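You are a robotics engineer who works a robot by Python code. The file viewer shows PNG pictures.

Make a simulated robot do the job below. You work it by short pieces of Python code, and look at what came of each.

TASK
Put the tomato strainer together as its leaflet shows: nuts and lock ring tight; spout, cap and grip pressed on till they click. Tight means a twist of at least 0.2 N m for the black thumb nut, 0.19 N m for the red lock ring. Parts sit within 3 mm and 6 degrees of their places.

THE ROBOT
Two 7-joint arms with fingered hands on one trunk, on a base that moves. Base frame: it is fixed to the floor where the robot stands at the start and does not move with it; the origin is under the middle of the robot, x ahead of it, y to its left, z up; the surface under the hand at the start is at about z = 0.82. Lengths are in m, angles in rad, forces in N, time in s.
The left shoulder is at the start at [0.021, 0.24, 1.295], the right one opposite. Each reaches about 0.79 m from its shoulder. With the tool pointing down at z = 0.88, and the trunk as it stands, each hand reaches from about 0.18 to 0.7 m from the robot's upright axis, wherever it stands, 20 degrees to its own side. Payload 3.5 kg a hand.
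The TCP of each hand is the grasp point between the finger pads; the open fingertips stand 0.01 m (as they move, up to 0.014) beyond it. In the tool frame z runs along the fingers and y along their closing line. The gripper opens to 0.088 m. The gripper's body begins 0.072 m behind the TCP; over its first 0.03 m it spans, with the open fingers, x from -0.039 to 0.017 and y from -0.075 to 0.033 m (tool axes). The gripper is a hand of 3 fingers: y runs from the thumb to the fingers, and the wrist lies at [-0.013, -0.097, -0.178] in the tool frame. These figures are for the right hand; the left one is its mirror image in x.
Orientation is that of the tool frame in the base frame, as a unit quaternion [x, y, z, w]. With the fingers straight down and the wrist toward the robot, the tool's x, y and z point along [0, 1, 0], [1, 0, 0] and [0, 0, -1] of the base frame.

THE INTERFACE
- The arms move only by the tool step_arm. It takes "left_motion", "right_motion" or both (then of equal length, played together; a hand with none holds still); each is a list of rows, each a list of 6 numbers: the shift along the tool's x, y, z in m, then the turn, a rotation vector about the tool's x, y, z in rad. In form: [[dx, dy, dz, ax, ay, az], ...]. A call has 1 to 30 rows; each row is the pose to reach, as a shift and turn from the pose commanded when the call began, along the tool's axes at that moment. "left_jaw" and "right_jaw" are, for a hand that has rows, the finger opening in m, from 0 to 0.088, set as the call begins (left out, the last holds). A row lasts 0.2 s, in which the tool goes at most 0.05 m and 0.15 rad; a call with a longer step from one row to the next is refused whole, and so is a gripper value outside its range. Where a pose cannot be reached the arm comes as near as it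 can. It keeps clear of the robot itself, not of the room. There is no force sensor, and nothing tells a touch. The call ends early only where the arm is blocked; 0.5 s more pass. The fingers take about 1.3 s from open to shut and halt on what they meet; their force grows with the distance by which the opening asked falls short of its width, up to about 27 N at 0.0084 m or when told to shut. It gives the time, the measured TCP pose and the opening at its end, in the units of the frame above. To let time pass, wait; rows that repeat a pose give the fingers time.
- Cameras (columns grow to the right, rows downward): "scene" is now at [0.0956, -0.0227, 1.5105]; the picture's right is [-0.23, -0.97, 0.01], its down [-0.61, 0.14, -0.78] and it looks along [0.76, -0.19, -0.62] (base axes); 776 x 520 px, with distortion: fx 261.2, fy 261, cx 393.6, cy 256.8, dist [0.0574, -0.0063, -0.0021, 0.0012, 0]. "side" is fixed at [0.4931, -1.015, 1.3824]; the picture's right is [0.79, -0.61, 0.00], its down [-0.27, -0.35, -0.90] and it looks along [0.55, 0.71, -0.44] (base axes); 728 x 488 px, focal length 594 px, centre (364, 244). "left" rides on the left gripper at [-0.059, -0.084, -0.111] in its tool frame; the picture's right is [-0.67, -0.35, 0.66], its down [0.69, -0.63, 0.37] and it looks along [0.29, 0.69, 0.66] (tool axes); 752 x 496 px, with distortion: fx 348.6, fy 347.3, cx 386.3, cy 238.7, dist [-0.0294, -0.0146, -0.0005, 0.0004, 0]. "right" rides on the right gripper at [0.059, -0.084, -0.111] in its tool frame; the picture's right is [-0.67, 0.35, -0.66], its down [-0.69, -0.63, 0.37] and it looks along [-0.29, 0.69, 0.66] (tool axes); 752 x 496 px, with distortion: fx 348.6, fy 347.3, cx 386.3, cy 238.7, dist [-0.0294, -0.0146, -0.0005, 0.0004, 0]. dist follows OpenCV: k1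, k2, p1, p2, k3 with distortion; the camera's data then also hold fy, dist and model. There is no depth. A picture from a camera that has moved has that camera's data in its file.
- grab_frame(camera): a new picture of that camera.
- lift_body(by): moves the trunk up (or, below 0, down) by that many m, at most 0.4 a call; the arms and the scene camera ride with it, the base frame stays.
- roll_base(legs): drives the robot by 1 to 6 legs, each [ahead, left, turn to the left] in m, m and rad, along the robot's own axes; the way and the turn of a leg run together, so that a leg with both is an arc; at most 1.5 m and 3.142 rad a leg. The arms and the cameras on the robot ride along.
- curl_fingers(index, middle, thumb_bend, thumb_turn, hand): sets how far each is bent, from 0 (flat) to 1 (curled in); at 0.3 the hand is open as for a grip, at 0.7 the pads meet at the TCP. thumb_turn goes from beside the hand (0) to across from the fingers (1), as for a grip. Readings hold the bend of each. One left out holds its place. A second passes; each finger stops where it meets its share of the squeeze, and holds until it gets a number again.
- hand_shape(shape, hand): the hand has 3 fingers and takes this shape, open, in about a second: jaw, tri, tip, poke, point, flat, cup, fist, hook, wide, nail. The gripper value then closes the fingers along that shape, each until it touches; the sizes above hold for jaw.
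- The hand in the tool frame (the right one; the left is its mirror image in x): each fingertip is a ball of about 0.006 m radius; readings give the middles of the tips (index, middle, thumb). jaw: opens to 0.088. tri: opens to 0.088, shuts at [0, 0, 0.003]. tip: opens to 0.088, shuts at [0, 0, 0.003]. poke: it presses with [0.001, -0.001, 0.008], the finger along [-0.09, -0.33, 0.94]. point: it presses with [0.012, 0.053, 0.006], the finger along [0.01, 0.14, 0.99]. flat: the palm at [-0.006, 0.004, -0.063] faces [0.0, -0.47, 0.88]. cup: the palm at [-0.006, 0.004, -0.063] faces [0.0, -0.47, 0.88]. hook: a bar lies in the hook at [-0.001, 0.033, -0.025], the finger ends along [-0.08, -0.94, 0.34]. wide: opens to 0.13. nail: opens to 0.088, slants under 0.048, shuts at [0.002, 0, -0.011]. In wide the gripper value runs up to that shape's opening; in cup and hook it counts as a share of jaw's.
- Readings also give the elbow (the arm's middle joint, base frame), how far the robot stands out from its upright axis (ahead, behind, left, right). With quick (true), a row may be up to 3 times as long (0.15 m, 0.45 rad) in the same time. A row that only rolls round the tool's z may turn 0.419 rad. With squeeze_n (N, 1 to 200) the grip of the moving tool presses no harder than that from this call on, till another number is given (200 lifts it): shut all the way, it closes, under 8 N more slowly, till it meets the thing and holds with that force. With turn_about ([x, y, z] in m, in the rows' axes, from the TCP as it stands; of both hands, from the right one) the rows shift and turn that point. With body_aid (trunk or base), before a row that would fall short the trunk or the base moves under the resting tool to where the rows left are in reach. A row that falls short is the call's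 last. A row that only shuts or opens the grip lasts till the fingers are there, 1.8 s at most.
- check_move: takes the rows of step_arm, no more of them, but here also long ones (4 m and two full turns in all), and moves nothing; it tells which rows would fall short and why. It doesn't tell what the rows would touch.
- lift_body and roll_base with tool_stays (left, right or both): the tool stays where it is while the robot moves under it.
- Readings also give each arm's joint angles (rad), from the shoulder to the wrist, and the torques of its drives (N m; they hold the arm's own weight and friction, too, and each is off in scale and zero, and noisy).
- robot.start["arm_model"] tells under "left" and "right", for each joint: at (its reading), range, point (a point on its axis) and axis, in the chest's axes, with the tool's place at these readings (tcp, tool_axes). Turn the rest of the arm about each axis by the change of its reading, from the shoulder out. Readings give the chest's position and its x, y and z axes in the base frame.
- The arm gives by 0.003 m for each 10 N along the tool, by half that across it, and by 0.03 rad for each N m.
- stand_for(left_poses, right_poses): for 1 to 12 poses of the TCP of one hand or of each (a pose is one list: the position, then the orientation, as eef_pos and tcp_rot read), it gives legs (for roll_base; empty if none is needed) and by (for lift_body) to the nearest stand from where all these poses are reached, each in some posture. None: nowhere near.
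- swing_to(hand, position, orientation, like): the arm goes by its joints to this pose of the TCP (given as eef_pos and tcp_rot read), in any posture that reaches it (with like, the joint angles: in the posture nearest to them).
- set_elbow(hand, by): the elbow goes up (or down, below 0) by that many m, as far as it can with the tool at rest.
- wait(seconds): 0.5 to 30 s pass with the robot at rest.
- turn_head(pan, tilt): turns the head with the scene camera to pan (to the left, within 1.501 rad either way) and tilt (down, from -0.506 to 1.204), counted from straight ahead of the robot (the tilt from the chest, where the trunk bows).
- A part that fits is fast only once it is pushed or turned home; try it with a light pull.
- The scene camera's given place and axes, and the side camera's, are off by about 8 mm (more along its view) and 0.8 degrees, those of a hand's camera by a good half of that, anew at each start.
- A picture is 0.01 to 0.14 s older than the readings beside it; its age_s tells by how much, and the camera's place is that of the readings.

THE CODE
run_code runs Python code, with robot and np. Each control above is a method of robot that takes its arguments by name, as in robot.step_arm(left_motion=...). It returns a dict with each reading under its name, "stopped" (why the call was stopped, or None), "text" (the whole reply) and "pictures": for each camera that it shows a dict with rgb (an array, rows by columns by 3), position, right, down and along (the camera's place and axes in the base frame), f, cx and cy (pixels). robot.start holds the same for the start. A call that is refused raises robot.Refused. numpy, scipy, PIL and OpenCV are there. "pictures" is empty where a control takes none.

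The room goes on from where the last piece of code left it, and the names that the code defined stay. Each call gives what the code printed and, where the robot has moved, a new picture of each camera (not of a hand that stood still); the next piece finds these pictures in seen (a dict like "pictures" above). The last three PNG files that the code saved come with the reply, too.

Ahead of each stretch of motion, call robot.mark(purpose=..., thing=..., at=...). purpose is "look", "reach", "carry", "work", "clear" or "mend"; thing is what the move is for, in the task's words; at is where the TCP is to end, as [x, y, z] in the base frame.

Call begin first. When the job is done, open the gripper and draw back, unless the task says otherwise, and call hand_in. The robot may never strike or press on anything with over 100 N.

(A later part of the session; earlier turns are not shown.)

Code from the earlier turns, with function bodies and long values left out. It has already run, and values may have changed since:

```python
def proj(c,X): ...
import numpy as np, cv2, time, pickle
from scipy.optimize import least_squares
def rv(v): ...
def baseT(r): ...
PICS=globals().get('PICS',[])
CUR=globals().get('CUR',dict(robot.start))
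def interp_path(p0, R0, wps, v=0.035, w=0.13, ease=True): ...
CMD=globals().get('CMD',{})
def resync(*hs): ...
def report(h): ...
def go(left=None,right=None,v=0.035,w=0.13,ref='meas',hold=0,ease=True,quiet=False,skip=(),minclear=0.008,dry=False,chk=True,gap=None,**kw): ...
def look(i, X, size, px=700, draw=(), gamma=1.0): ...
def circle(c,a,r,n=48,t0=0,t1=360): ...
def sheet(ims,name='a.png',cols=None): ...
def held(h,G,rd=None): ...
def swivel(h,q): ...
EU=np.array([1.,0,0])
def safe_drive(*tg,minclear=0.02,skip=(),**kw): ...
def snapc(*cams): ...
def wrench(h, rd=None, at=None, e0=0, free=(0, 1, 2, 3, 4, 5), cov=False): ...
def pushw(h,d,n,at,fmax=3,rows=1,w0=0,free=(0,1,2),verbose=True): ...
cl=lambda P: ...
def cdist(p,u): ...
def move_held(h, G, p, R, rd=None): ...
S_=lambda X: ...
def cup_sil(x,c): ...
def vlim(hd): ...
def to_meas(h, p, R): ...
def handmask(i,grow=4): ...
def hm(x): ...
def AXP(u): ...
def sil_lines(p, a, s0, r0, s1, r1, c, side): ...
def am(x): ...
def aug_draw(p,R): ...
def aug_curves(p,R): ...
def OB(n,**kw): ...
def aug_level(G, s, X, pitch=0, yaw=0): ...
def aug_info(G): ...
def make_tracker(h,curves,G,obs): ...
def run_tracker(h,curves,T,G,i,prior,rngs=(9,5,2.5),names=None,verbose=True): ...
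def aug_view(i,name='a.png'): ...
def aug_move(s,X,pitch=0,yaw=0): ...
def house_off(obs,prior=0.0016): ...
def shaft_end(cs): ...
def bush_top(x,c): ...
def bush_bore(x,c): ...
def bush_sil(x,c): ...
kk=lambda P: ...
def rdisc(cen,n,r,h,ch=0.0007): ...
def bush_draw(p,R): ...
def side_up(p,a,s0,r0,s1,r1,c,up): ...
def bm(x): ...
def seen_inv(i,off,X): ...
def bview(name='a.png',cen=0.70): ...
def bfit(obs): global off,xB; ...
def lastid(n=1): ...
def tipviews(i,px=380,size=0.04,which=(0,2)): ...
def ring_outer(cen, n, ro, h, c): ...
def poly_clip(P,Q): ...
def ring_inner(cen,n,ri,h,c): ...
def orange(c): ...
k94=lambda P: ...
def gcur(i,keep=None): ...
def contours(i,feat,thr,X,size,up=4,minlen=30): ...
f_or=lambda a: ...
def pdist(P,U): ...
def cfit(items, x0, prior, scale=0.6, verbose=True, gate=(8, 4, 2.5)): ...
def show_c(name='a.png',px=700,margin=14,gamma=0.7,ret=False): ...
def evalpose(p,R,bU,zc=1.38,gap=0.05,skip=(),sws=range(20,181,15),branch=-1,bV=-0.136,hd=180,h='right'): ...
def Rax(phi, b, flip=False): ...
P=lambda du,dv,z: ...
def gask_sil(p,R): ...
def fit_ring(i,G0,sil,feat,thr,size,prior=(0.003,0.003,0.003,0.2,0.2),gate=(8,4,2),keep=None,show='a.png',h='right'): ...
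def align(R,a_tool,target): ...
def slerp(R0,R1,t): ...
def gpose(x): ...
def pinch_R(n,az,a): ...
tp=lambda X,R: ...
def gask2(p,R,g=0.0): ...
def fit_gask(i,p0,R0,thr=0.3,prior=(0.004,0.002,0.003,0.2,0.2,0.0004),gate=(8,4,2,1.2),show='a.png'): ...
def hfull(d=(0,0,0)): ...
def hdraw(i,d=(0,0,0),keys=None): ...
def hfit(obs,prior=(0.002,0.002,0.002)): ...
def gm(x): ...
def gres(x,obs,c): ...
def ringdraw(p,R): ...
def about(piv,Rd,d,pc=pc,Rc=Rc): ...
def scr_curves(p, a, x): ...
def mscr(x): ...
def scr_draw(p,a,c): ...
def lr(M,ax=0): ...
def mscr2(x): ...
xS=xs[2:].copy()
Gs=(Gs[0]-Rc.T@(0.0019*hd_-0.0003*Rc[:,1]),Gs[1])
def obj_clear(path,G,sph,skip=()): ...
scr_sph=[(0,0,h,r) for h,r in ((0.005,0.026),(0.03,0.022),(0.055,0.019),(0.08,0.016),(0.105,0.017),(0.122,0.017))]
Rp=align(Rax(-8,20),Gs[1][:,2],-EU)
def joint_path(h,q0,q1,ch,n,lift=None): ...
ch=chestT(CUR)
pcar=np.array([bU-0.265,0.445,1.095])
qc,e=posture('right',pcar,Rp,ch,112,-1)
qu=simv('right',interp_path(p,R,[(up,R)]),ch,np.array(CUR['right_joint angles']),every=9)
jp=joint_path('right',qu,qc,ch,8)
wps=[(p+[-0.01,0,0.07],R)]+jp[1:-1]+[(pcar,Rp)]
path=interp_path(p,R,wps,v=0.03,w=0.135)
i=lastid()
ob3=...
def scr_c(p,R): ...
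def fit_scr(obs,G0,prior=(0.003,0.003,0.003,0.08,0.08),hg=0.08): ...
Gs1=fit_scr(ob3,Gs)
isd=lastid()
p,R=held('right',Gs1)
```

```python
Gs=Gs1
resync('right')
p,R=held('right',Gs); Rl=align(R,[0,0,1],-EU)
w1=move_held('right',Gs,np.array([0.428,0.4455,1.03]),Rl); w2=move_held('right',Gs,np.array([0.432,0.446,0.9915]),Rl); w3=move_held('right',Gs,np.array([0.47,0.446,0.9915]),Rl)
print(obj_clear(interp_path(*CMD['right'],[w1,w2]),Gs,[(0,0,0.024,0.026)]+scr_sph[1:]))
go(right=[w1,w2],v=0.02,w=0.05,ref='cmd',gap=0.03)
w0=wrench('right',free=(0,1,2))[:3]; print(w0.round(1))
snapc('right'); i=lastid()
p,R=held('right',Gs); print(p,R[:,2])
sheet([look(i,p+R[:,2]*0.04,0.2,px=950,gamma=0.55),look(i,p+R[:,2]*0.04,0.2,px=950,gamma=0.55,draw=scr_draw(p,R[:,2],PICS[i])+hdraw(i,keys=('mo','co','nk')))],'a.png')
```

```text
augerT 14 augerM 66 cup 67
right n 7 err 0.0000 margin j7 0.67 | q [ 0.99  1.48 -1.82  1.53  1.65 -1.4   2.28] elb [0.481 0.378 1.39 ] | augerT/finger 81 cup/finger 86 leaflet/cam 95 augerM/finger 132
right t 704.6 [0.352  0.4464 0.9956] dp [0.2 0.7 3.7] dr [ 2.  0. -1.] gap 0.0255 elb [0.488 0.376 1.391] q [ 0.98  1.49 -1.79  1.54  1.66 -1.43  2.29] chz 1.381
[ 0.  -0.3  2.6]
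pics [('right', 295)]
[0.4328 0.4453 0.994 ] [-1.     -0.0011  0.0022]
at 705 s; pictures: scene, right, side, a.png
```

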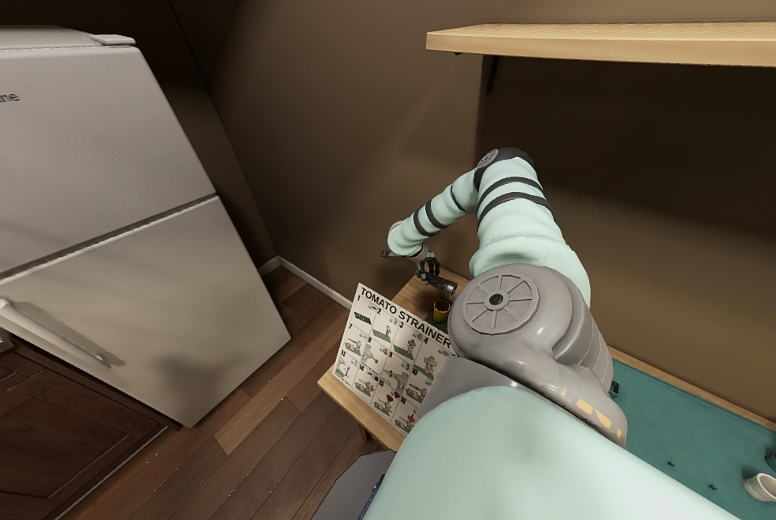

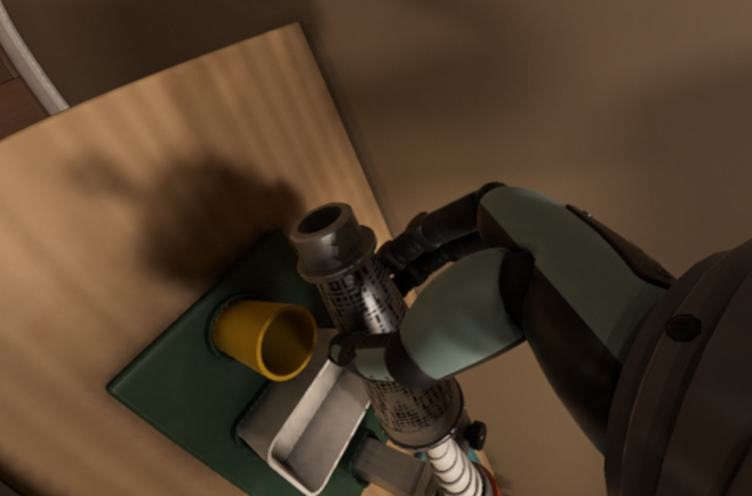

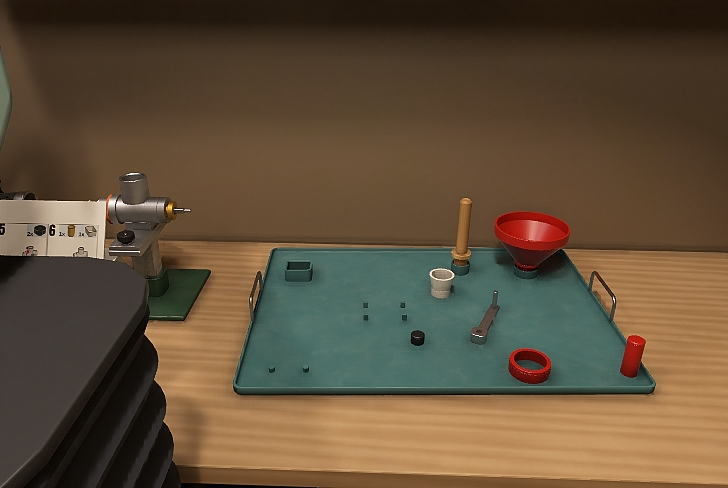

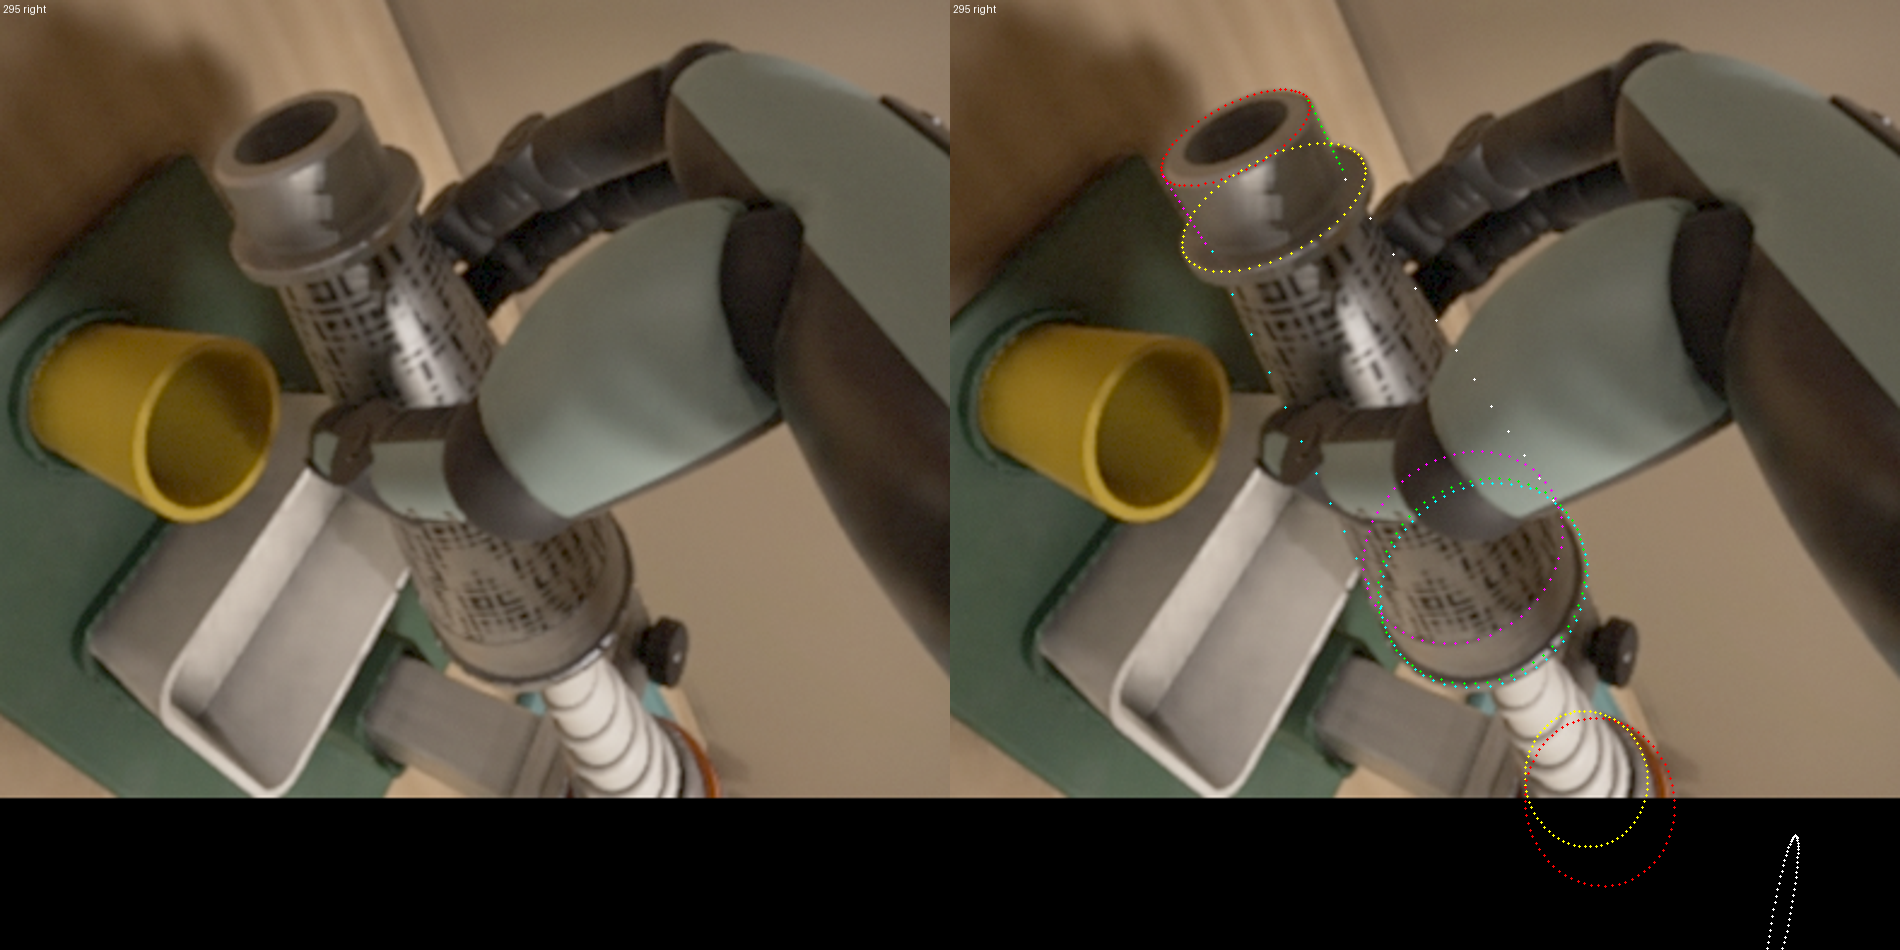

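```python
pc,Rc=CMD['right']
go(right=[(pc+[0.025,0.0003,-0.0012],Rc),(pc+[0.092,0.0003,-0.0015],Rc)],v=0.016,ref='cmd',gap=0.03,skip=('augerT','augerM'))
print((wrench('right',free=(0,1,2))[:3]).round(1))
snapc('right','side'); i,isd=lastid(2)
p,R=held('right',Gs); print(p,R[:,2])
sheet([look(i,AXP(0.545),0.11,px=950,gamma=0.5),look(i,AXP(0.545),0.11,px=950,gamma=0.5,draw=scr_draw(p,R[:,2],PICS[i])[:3]+hdraw(i,keys=('mo','co','nk','sb')))],'a.png')
sheet([look(i,p+R[:,2]*0.07,0.15,px=950,gamma=0.55),look(i,p+R[:,2]*0.07,0.15,px=950,gamma=0.55,draw=scr_draw(p,R[:,2],PICS[i]))],'b.png')
```

```text
right n 7 err 0.0000 margin j7 0.61 | q [ 0.88  1.67 -1.85  1.8   1.46 -1.3   2.39] elb [0.536 0.394 1.415] | cup/finger 77 dishB/finger 94 leaflet/cam 95 hTube/finger 96
right t 706.4 [0.444  0.4443 0.9913] dp [ 0.1 -1.8  0.9] dr [3. 1. 1.] gap 0.0255 elb [0.541 0.392 1.416] q [ 0.87  1.68 -1.84  1.81  1.46 -1.31  2.4 ] chz 1.381
[-0.  -0.8  4.1]
pics [('right', 296), ('side', 297)]
[0.5253 0.4443 0.9895] [-1.     -0.0002  0.0019]
at 706 s; pictures: scene, right, side, a.png, b.png
```

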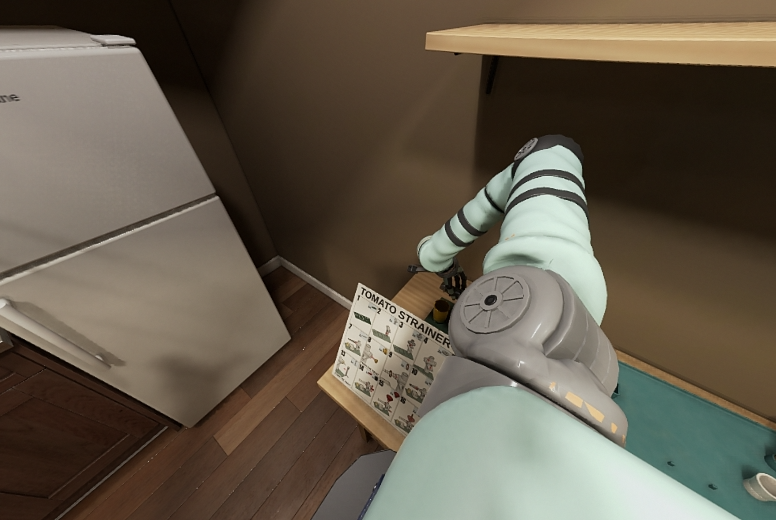

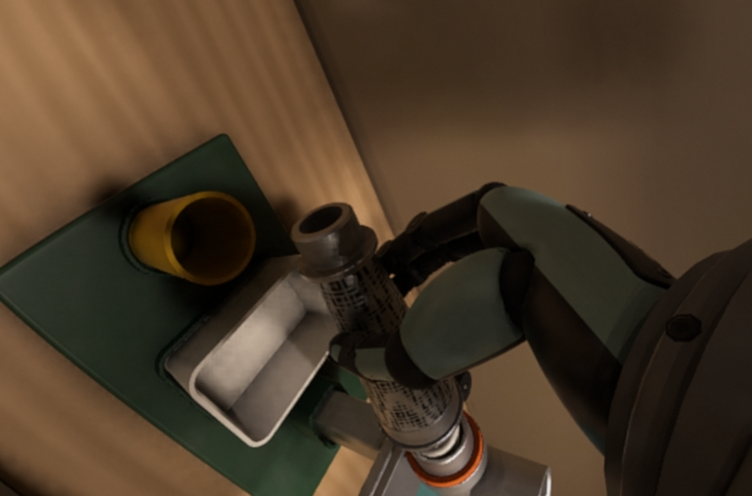

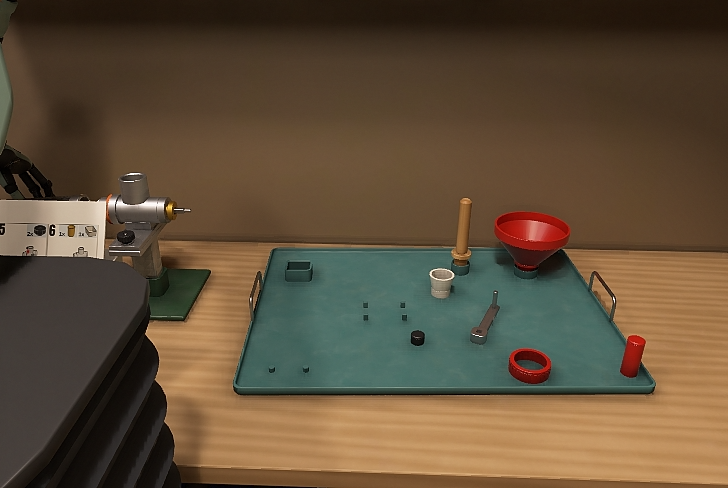

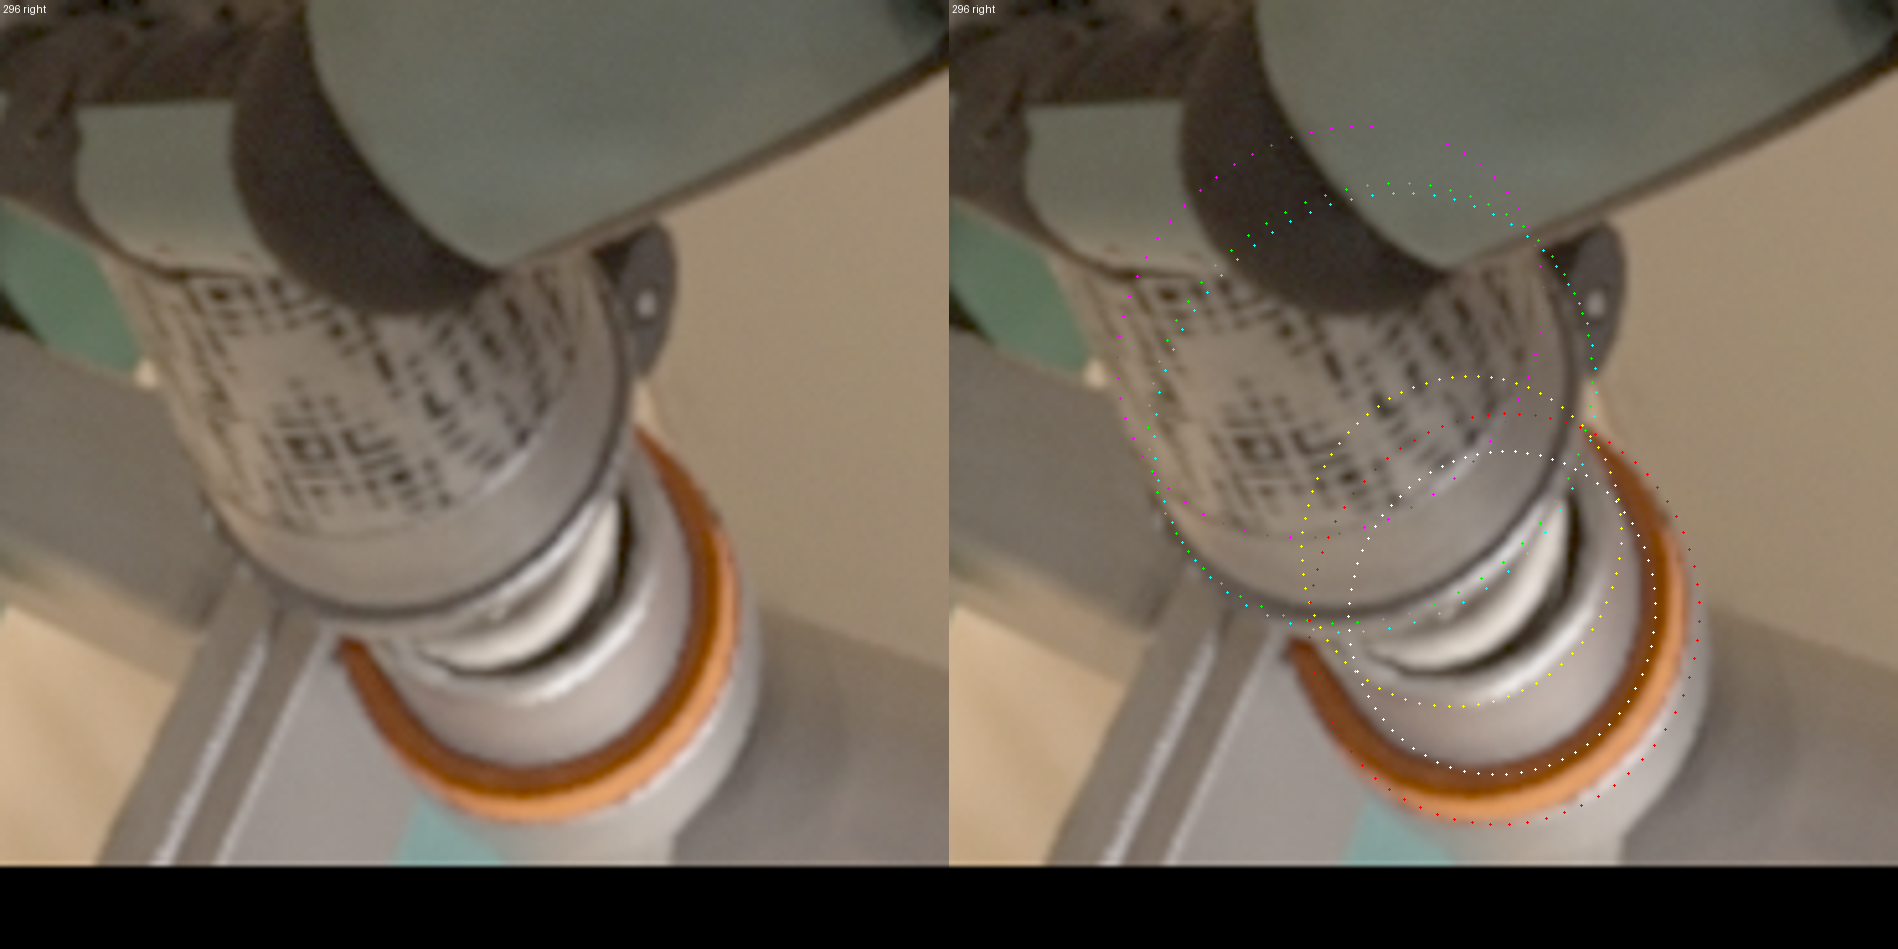

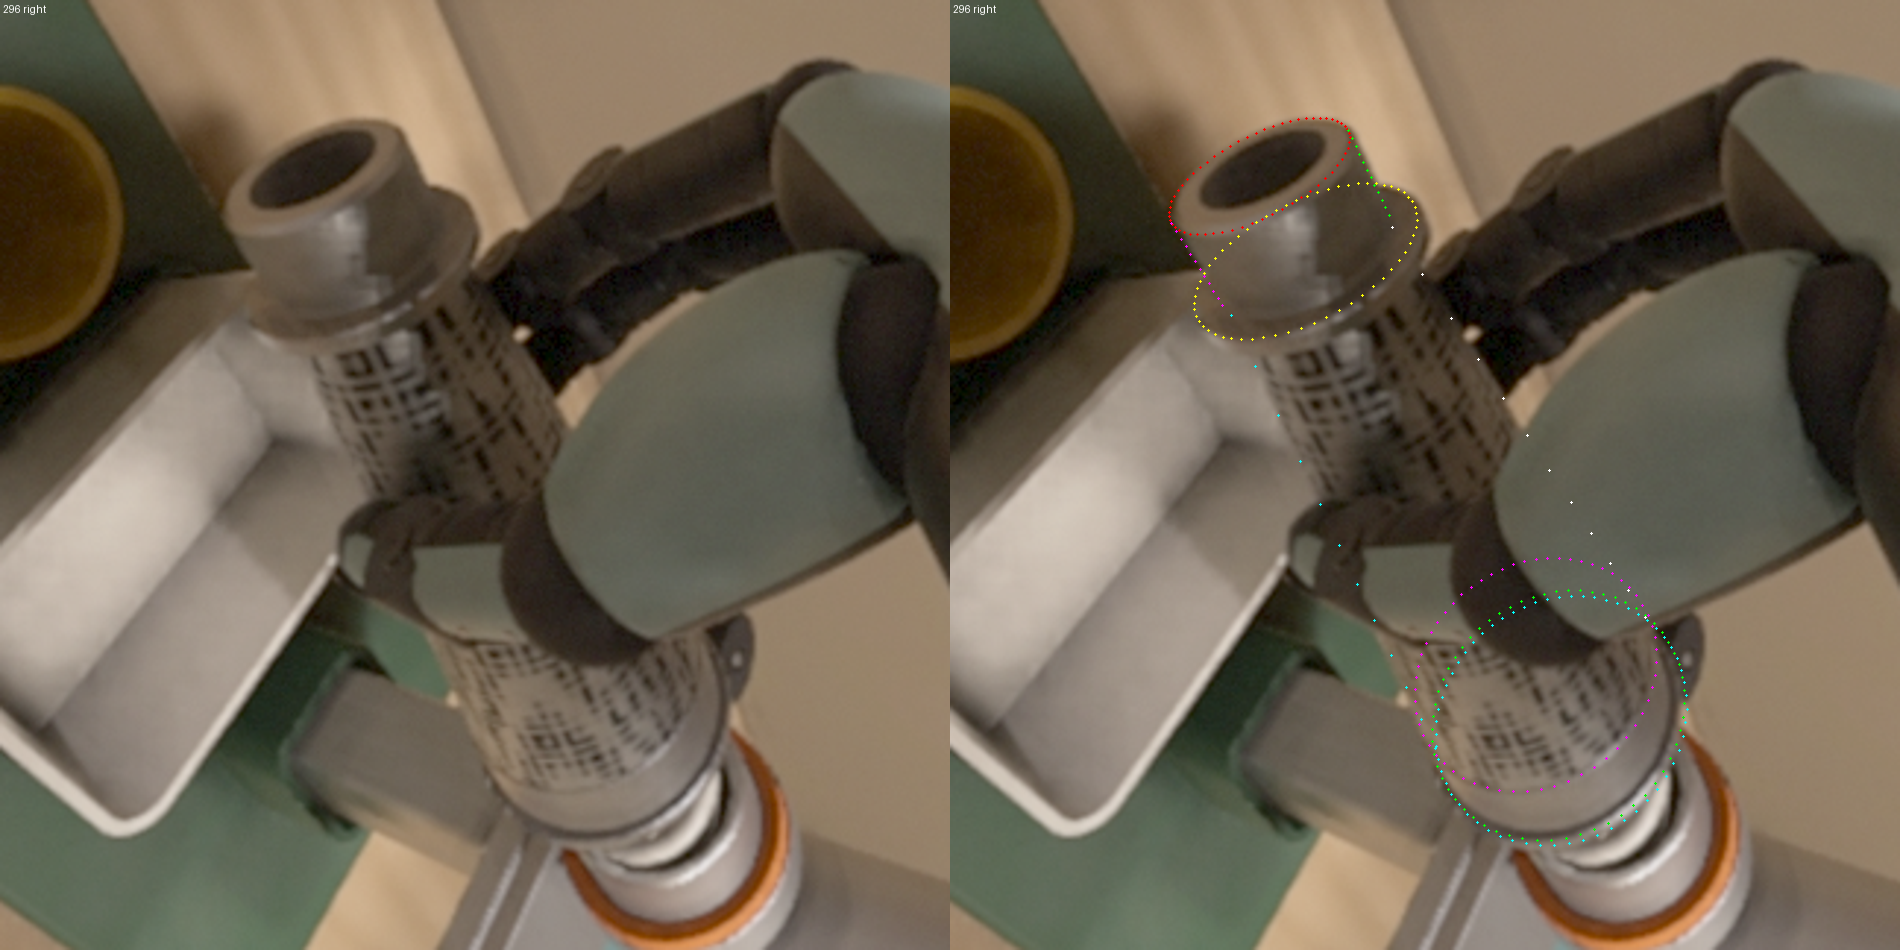

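```python
oS=OB('a',f0=[(205,500),(235,565),(310,620),(400,632),(500,612),(580,540),(622,450),(635,370),(618,275)],b1=[(240,515),(330,540),(430,522),(520,455),(575,365)])+OB('b',tp=[(224,215),(242,180),(292,139),(352,120),(395,128),(262,237),(328,213),(388,175)],bd=[(248,305),(268,333),(328,335),(398,303),(453,255),(474,215),(452,187)],cL=[(308,365),(342,440),(372,495)],cR=[(478,280),(525,350),(565,415)])
Gs2=fit_scr(oS,Gs,prior=(0.001,0.001,0.001,0.03,0.03))
_hf=hfull
def hfull(d=(0,0,0)):
    M=_hf(d); M['gf']=cl(circle(AXP(0.573)+np.array(d),EU,0.0197,72)); M['go']=cl(circle(AXP(0.577)+np.array(d)-[0,0,0.0009],EU,0.025,72)); return M
oH=OB('a',go=[(345,660),(390,745),(460,805),(540,822),(640,785),(710,700),(735,600),(715,515),(660,445)],gf=[(400,705),(460,755),(540,765),(630,725),(685,640),(692,560)],mi=[(430,660),(500,675),(570,655),(620,590),(632,530)])
dH=hfit(oH,prior=(0.0012,0.002,0.002))
p,R=held('right',Gs2,PICS[296]['rd']); print('screen mouth minus housing axis (mm)',((p-AXP(p[0])-dH)*1e3).round(1))
sheet([look(296,AXP(0.545),0.11,px=950,gamma=0.5,draw=scr_draw(p,R[:,2],PICS[296])[:3]+hdraw(296,dH,keys=('mi','go','gf'))),look(297,AXP(0.545),0.14,px=950,gamma=0.5,draw=scr_draw(p,R[:,2],PICS[297])[:3]+hdraw(297,dH,keys=('mo','go','nk')))],'c.png')
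```

```text
dx [-0.0001  0.0002  0.0002  0.0135 -0.0026] sd [0.2 0.2 0.3 1.8 3.5] rms 0.89 grip pt [-0.0001  0.0005  0.0006] | wide end [0.5255 0.4438 0.9885] axis [-1.     0.008  0.013]
off [-2.4 -1.  -0.5] sd [0.9 0.3 0.3] res [ 0.   1.4  0.3 -0.4 -0.1  0.2 -0.5 -0.6 -0.6 -1.9 -2.  -1.2 -0.9 -0.8 -1.2  1.1  1.5  0.7  1.4  1.5]
screen mouth minus housing axis (mm) [ 2.4 -0.2 -1.5]
at 706 s; pictures: c.png
```

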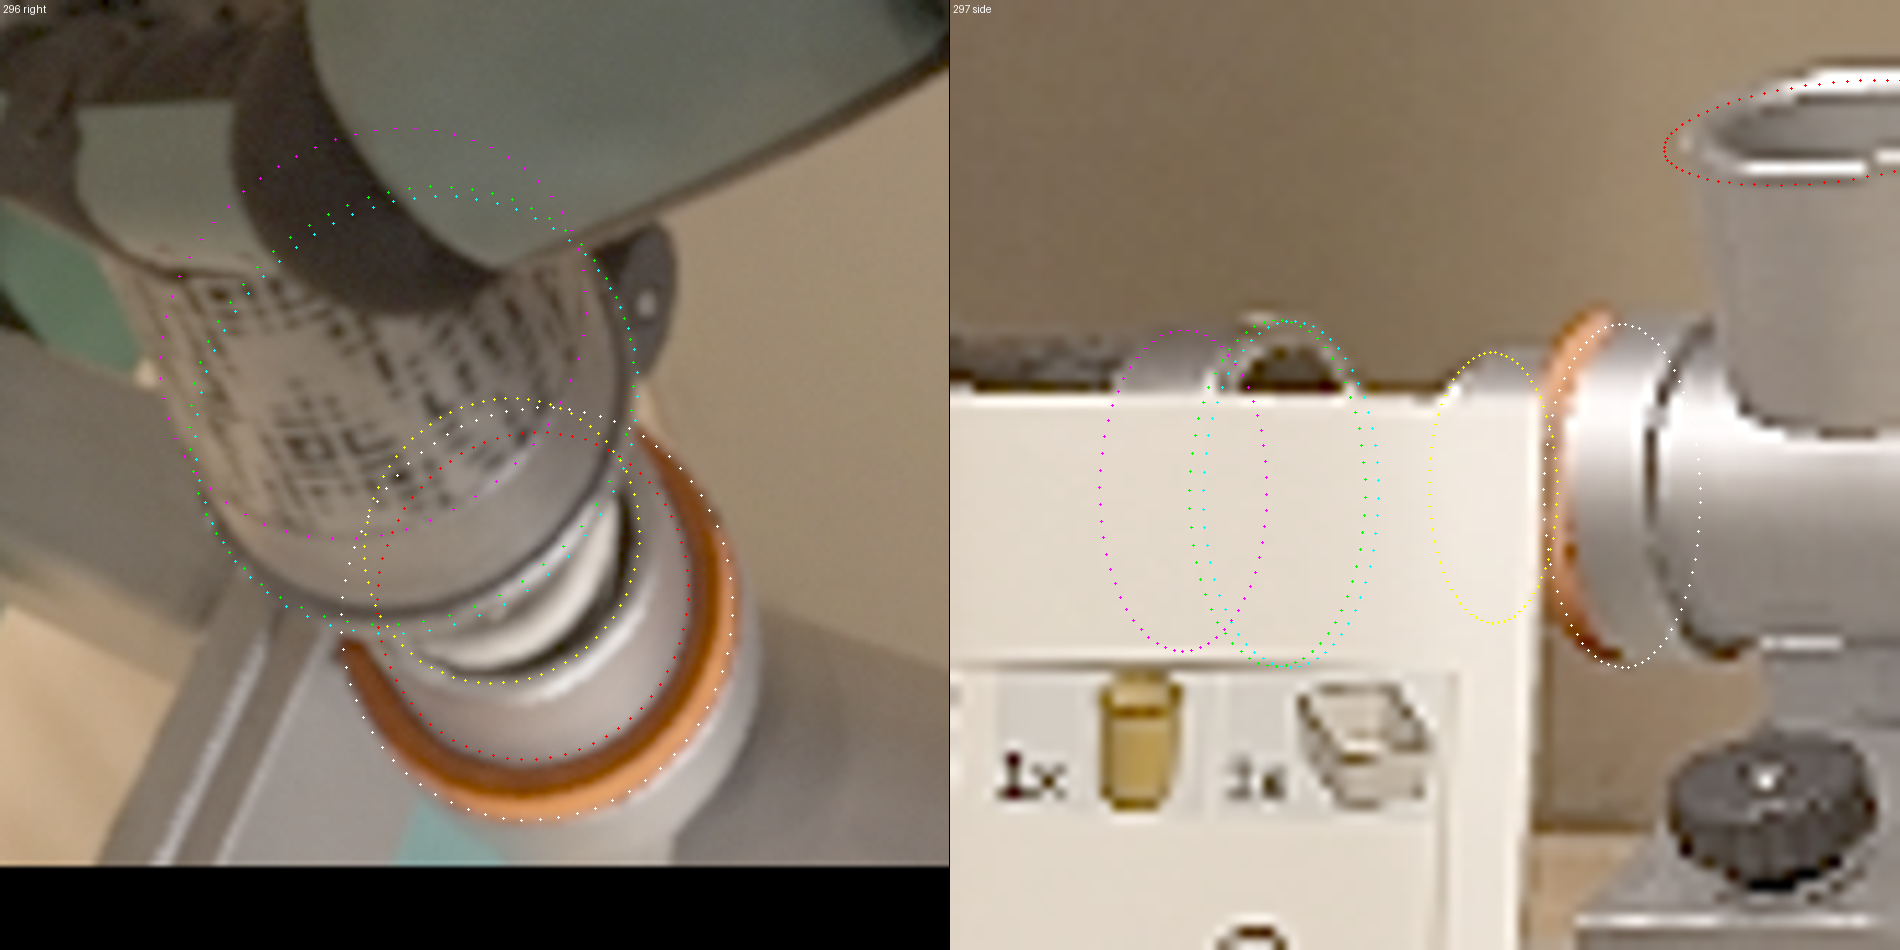

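```python
Gs=Gs2
p,R=held('right',Gs,PICS[296]['rd']); Rl=align(R,[0,0,1],-EU)
w1=move_held('right',Gs,np.array([0.535,0.4442,0.9902]),Rl,PICS[296]['rd']); w2=move_held('right',Gs,np.array([0.550,0.4442,0.9902]),Rl,PICS[296]['rd'])
wA=wrench('right',free=(0,1,2))[:3]
go(right=[w1,w2],v=0.008,ref='cmd',gap=0.03,skip=('augerT','augerM'))
w0=(wA+wrench('right',free=(0,1,2))[:3])/2; print(wA.round(1),w0.round(1))
ok=pushw('right',[0.014,0,0],4,None,fmax=2.0,rows=1,w0=w0)
snapc('right','side'); i,isd=lastid(2)
p,R=held('right',Gs); print(p,R[:,2])
sheet([look(i,AXP(0.56),0.1,px=950,gamma=0.5),look(isd,AXP(0.565),0.1,px=950,gamma=0.5)],'a.png')
```

```text
right n 5 err 0.0000 margin j7 0.59 | q [ 0.84  1.71 -1.85  1.85  1.41 -1.28  2.41] elb [0.549 0.396 1.42 ] | hTube/finger 72 cup/finger 79 gasket/finger 89 dishB/finger 91
right t 707.8 [0.4681 0.4458 0.9931] dp [-0.2 -0.1  2.1] dr [-0.  1.  3.] gap 0.0255 elb [0.552 0.395 1.423] q [ 0.84  1.72 -1.85  1.86  1.41 -1.28  2.41] chz 1.381
[-0.  -0.8  4.1] [-0.  -0.2  3. ]
0 moved [ 4.3 -1.3  1.1] F [ 0.1  0.2 -0.6] gap 0.0255
1 moved [ 6.8 -0.4 -0.6] F [ 0.1  0.2 -0.5] gap 0.0255
2 moved [10.5  0.4  1.8] F [ 2.8 -0.  -1.4] gap 0.0255
pics [('right', 298), ('side', 299)]
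[0.5585 0.4477 0.9926] [-1.     -0.0046  0.0012]
at 709 s; pictures: scene, right, side, a.png
```

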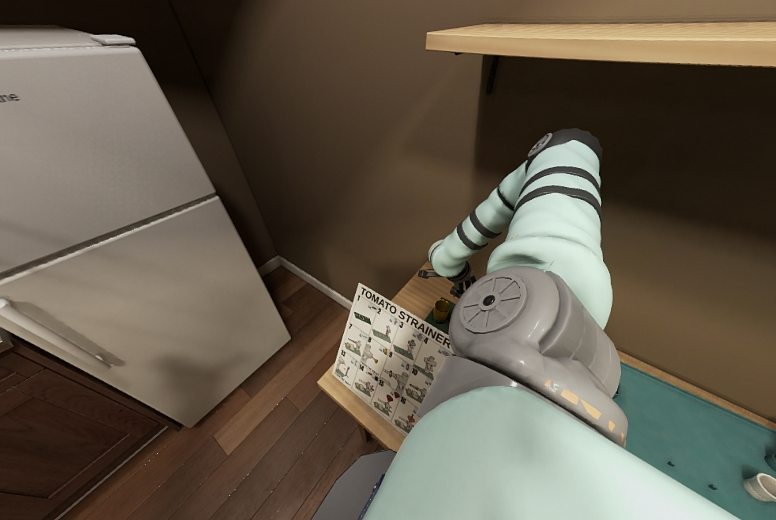

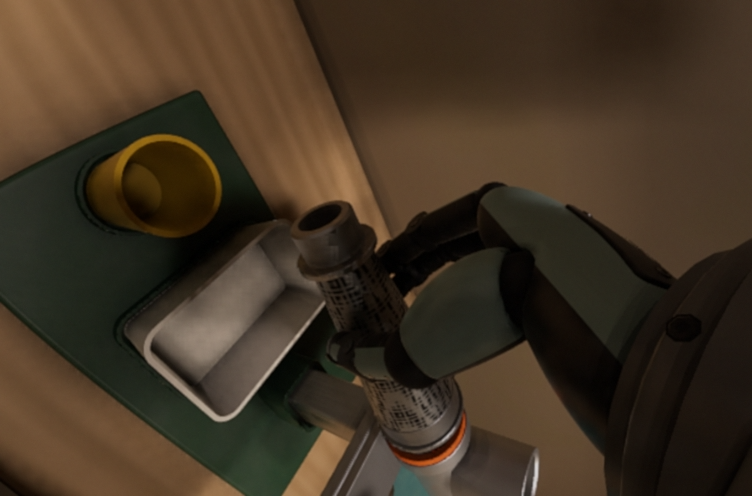

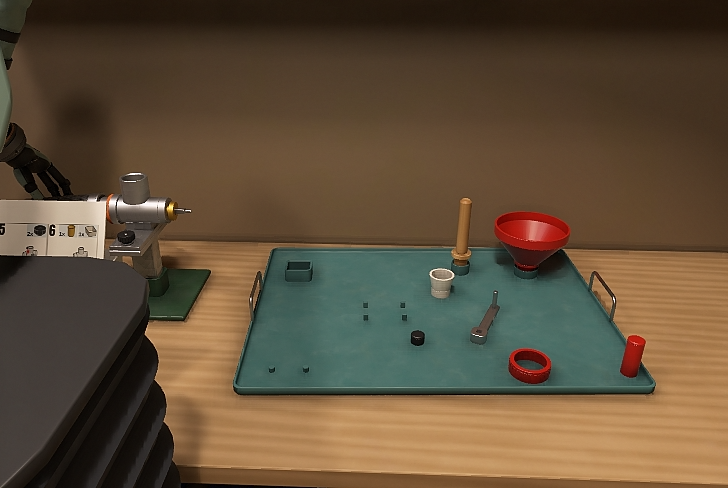

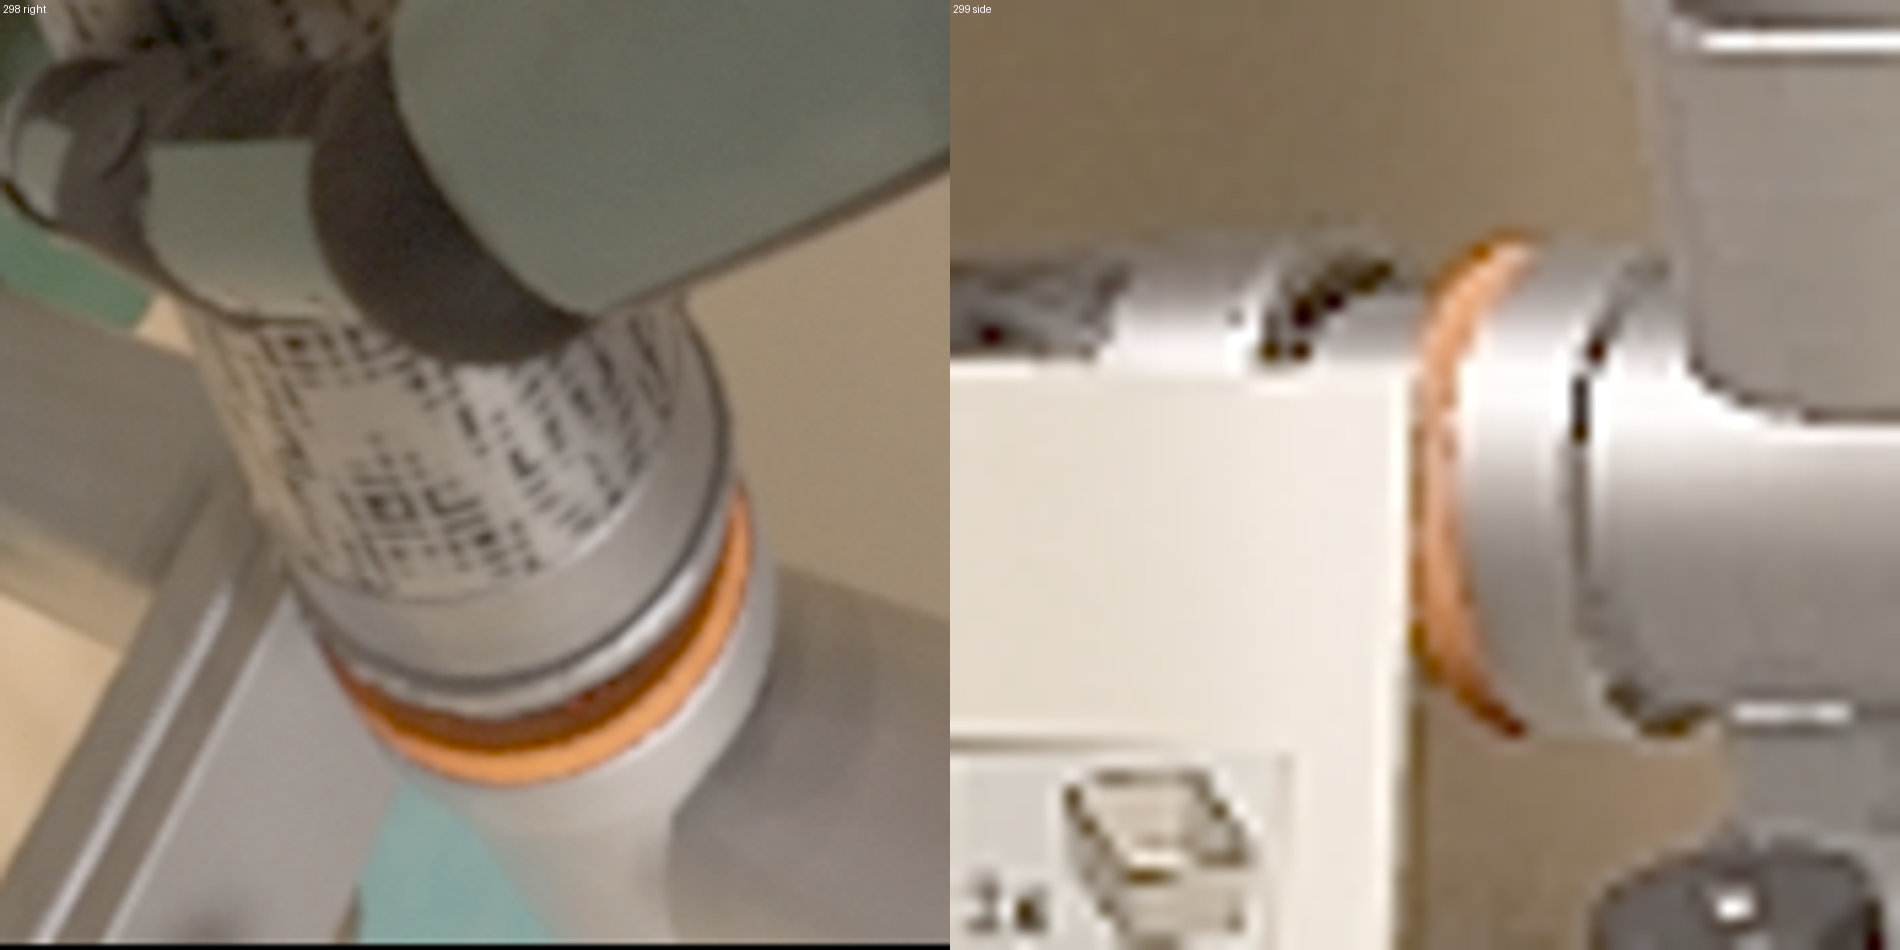

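```python
oS=OB('a',f0=[(290,560),(325,645),(400,705),(490,720),(590,690),(680,610),(725,510),(735,430),(690,315)],b1=[(300,570),(400,598),(500,590),(590,535),(660,440)])
oH=OB('a',go=[(330,660),(390,740),(470,782),(540,785),(640,740),(715,650),(750,560),(748,500)],n2=[(790,570),(870,597),(940,622)])
sheet([look(298,p+R[:,2]*0.07,0.15,px=950,gamma=0.55),look(298,p+R[:,2]*0.07,0.15,px=950,gamma=0.55,draw=scr_draw(p,R[:,2],PICS[298]))],'b.png')
Gs3=fit_scr(oS,Gs,prior=(0.0005,0.0005,0.0005,0.03,0.03))
dH=hfit(oH,prior=(0.001,0.002,0.002))
p,R=held('right',Gs3,PICS[298]['rd']); print('screen mouth minus housing axis (mm)',((p-AXP(p[0])-dH)*1e3).round(1))
sheet([look(298,AXP(0.56),0.1,px=950,gamma=0.5,draw=scr_draw(p,R[:,2],PICS[298])[:3]+hdraw(298,dH,keys=('mo','go','nk'))),look(299,AXP(0.585),0.2,px=950,gamma=0.5,draw=scr_draw(p,R[:,2],PICS[299])[:3]+hdraw(299,dH,keys=('mo','go','nk')))],'c.png')
print(shaft_end(PICS[297]) if False else '')
sheet([look(297,AXP(0.69),0.07,px=600,gamma=0.6),look(299,AXP(0.69),0.07,px=600,gamma=0.6),look(265 if False else 289,AXP(0.69),0.07,px=600,gamma=0.6)],'a.png')
```

```text
dx [0.0006 0.0002 0.0005 0.0006 0.0224] sd [0.4 0.4 0.5 6.5 7.9] rms 1.12 grip pt [0.0005 0.0006 0.001 ] | wide end [0.5581 0.4465 0.9932] axis [-1.     0.011 -0.015]
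off [ 1.6  1.8 -0.5] sd [0.8 0.3 0.3] res [ 1.   0.8 -0.6 -1.1 -0.5 -0.1 -1.7 -1.9  5.9  0.3  0.5]
screen mouth minus housing axis (mm) [-1.6 -0.3  3.1]
at 709 s; pictures: b.png, c.png, a.png
```

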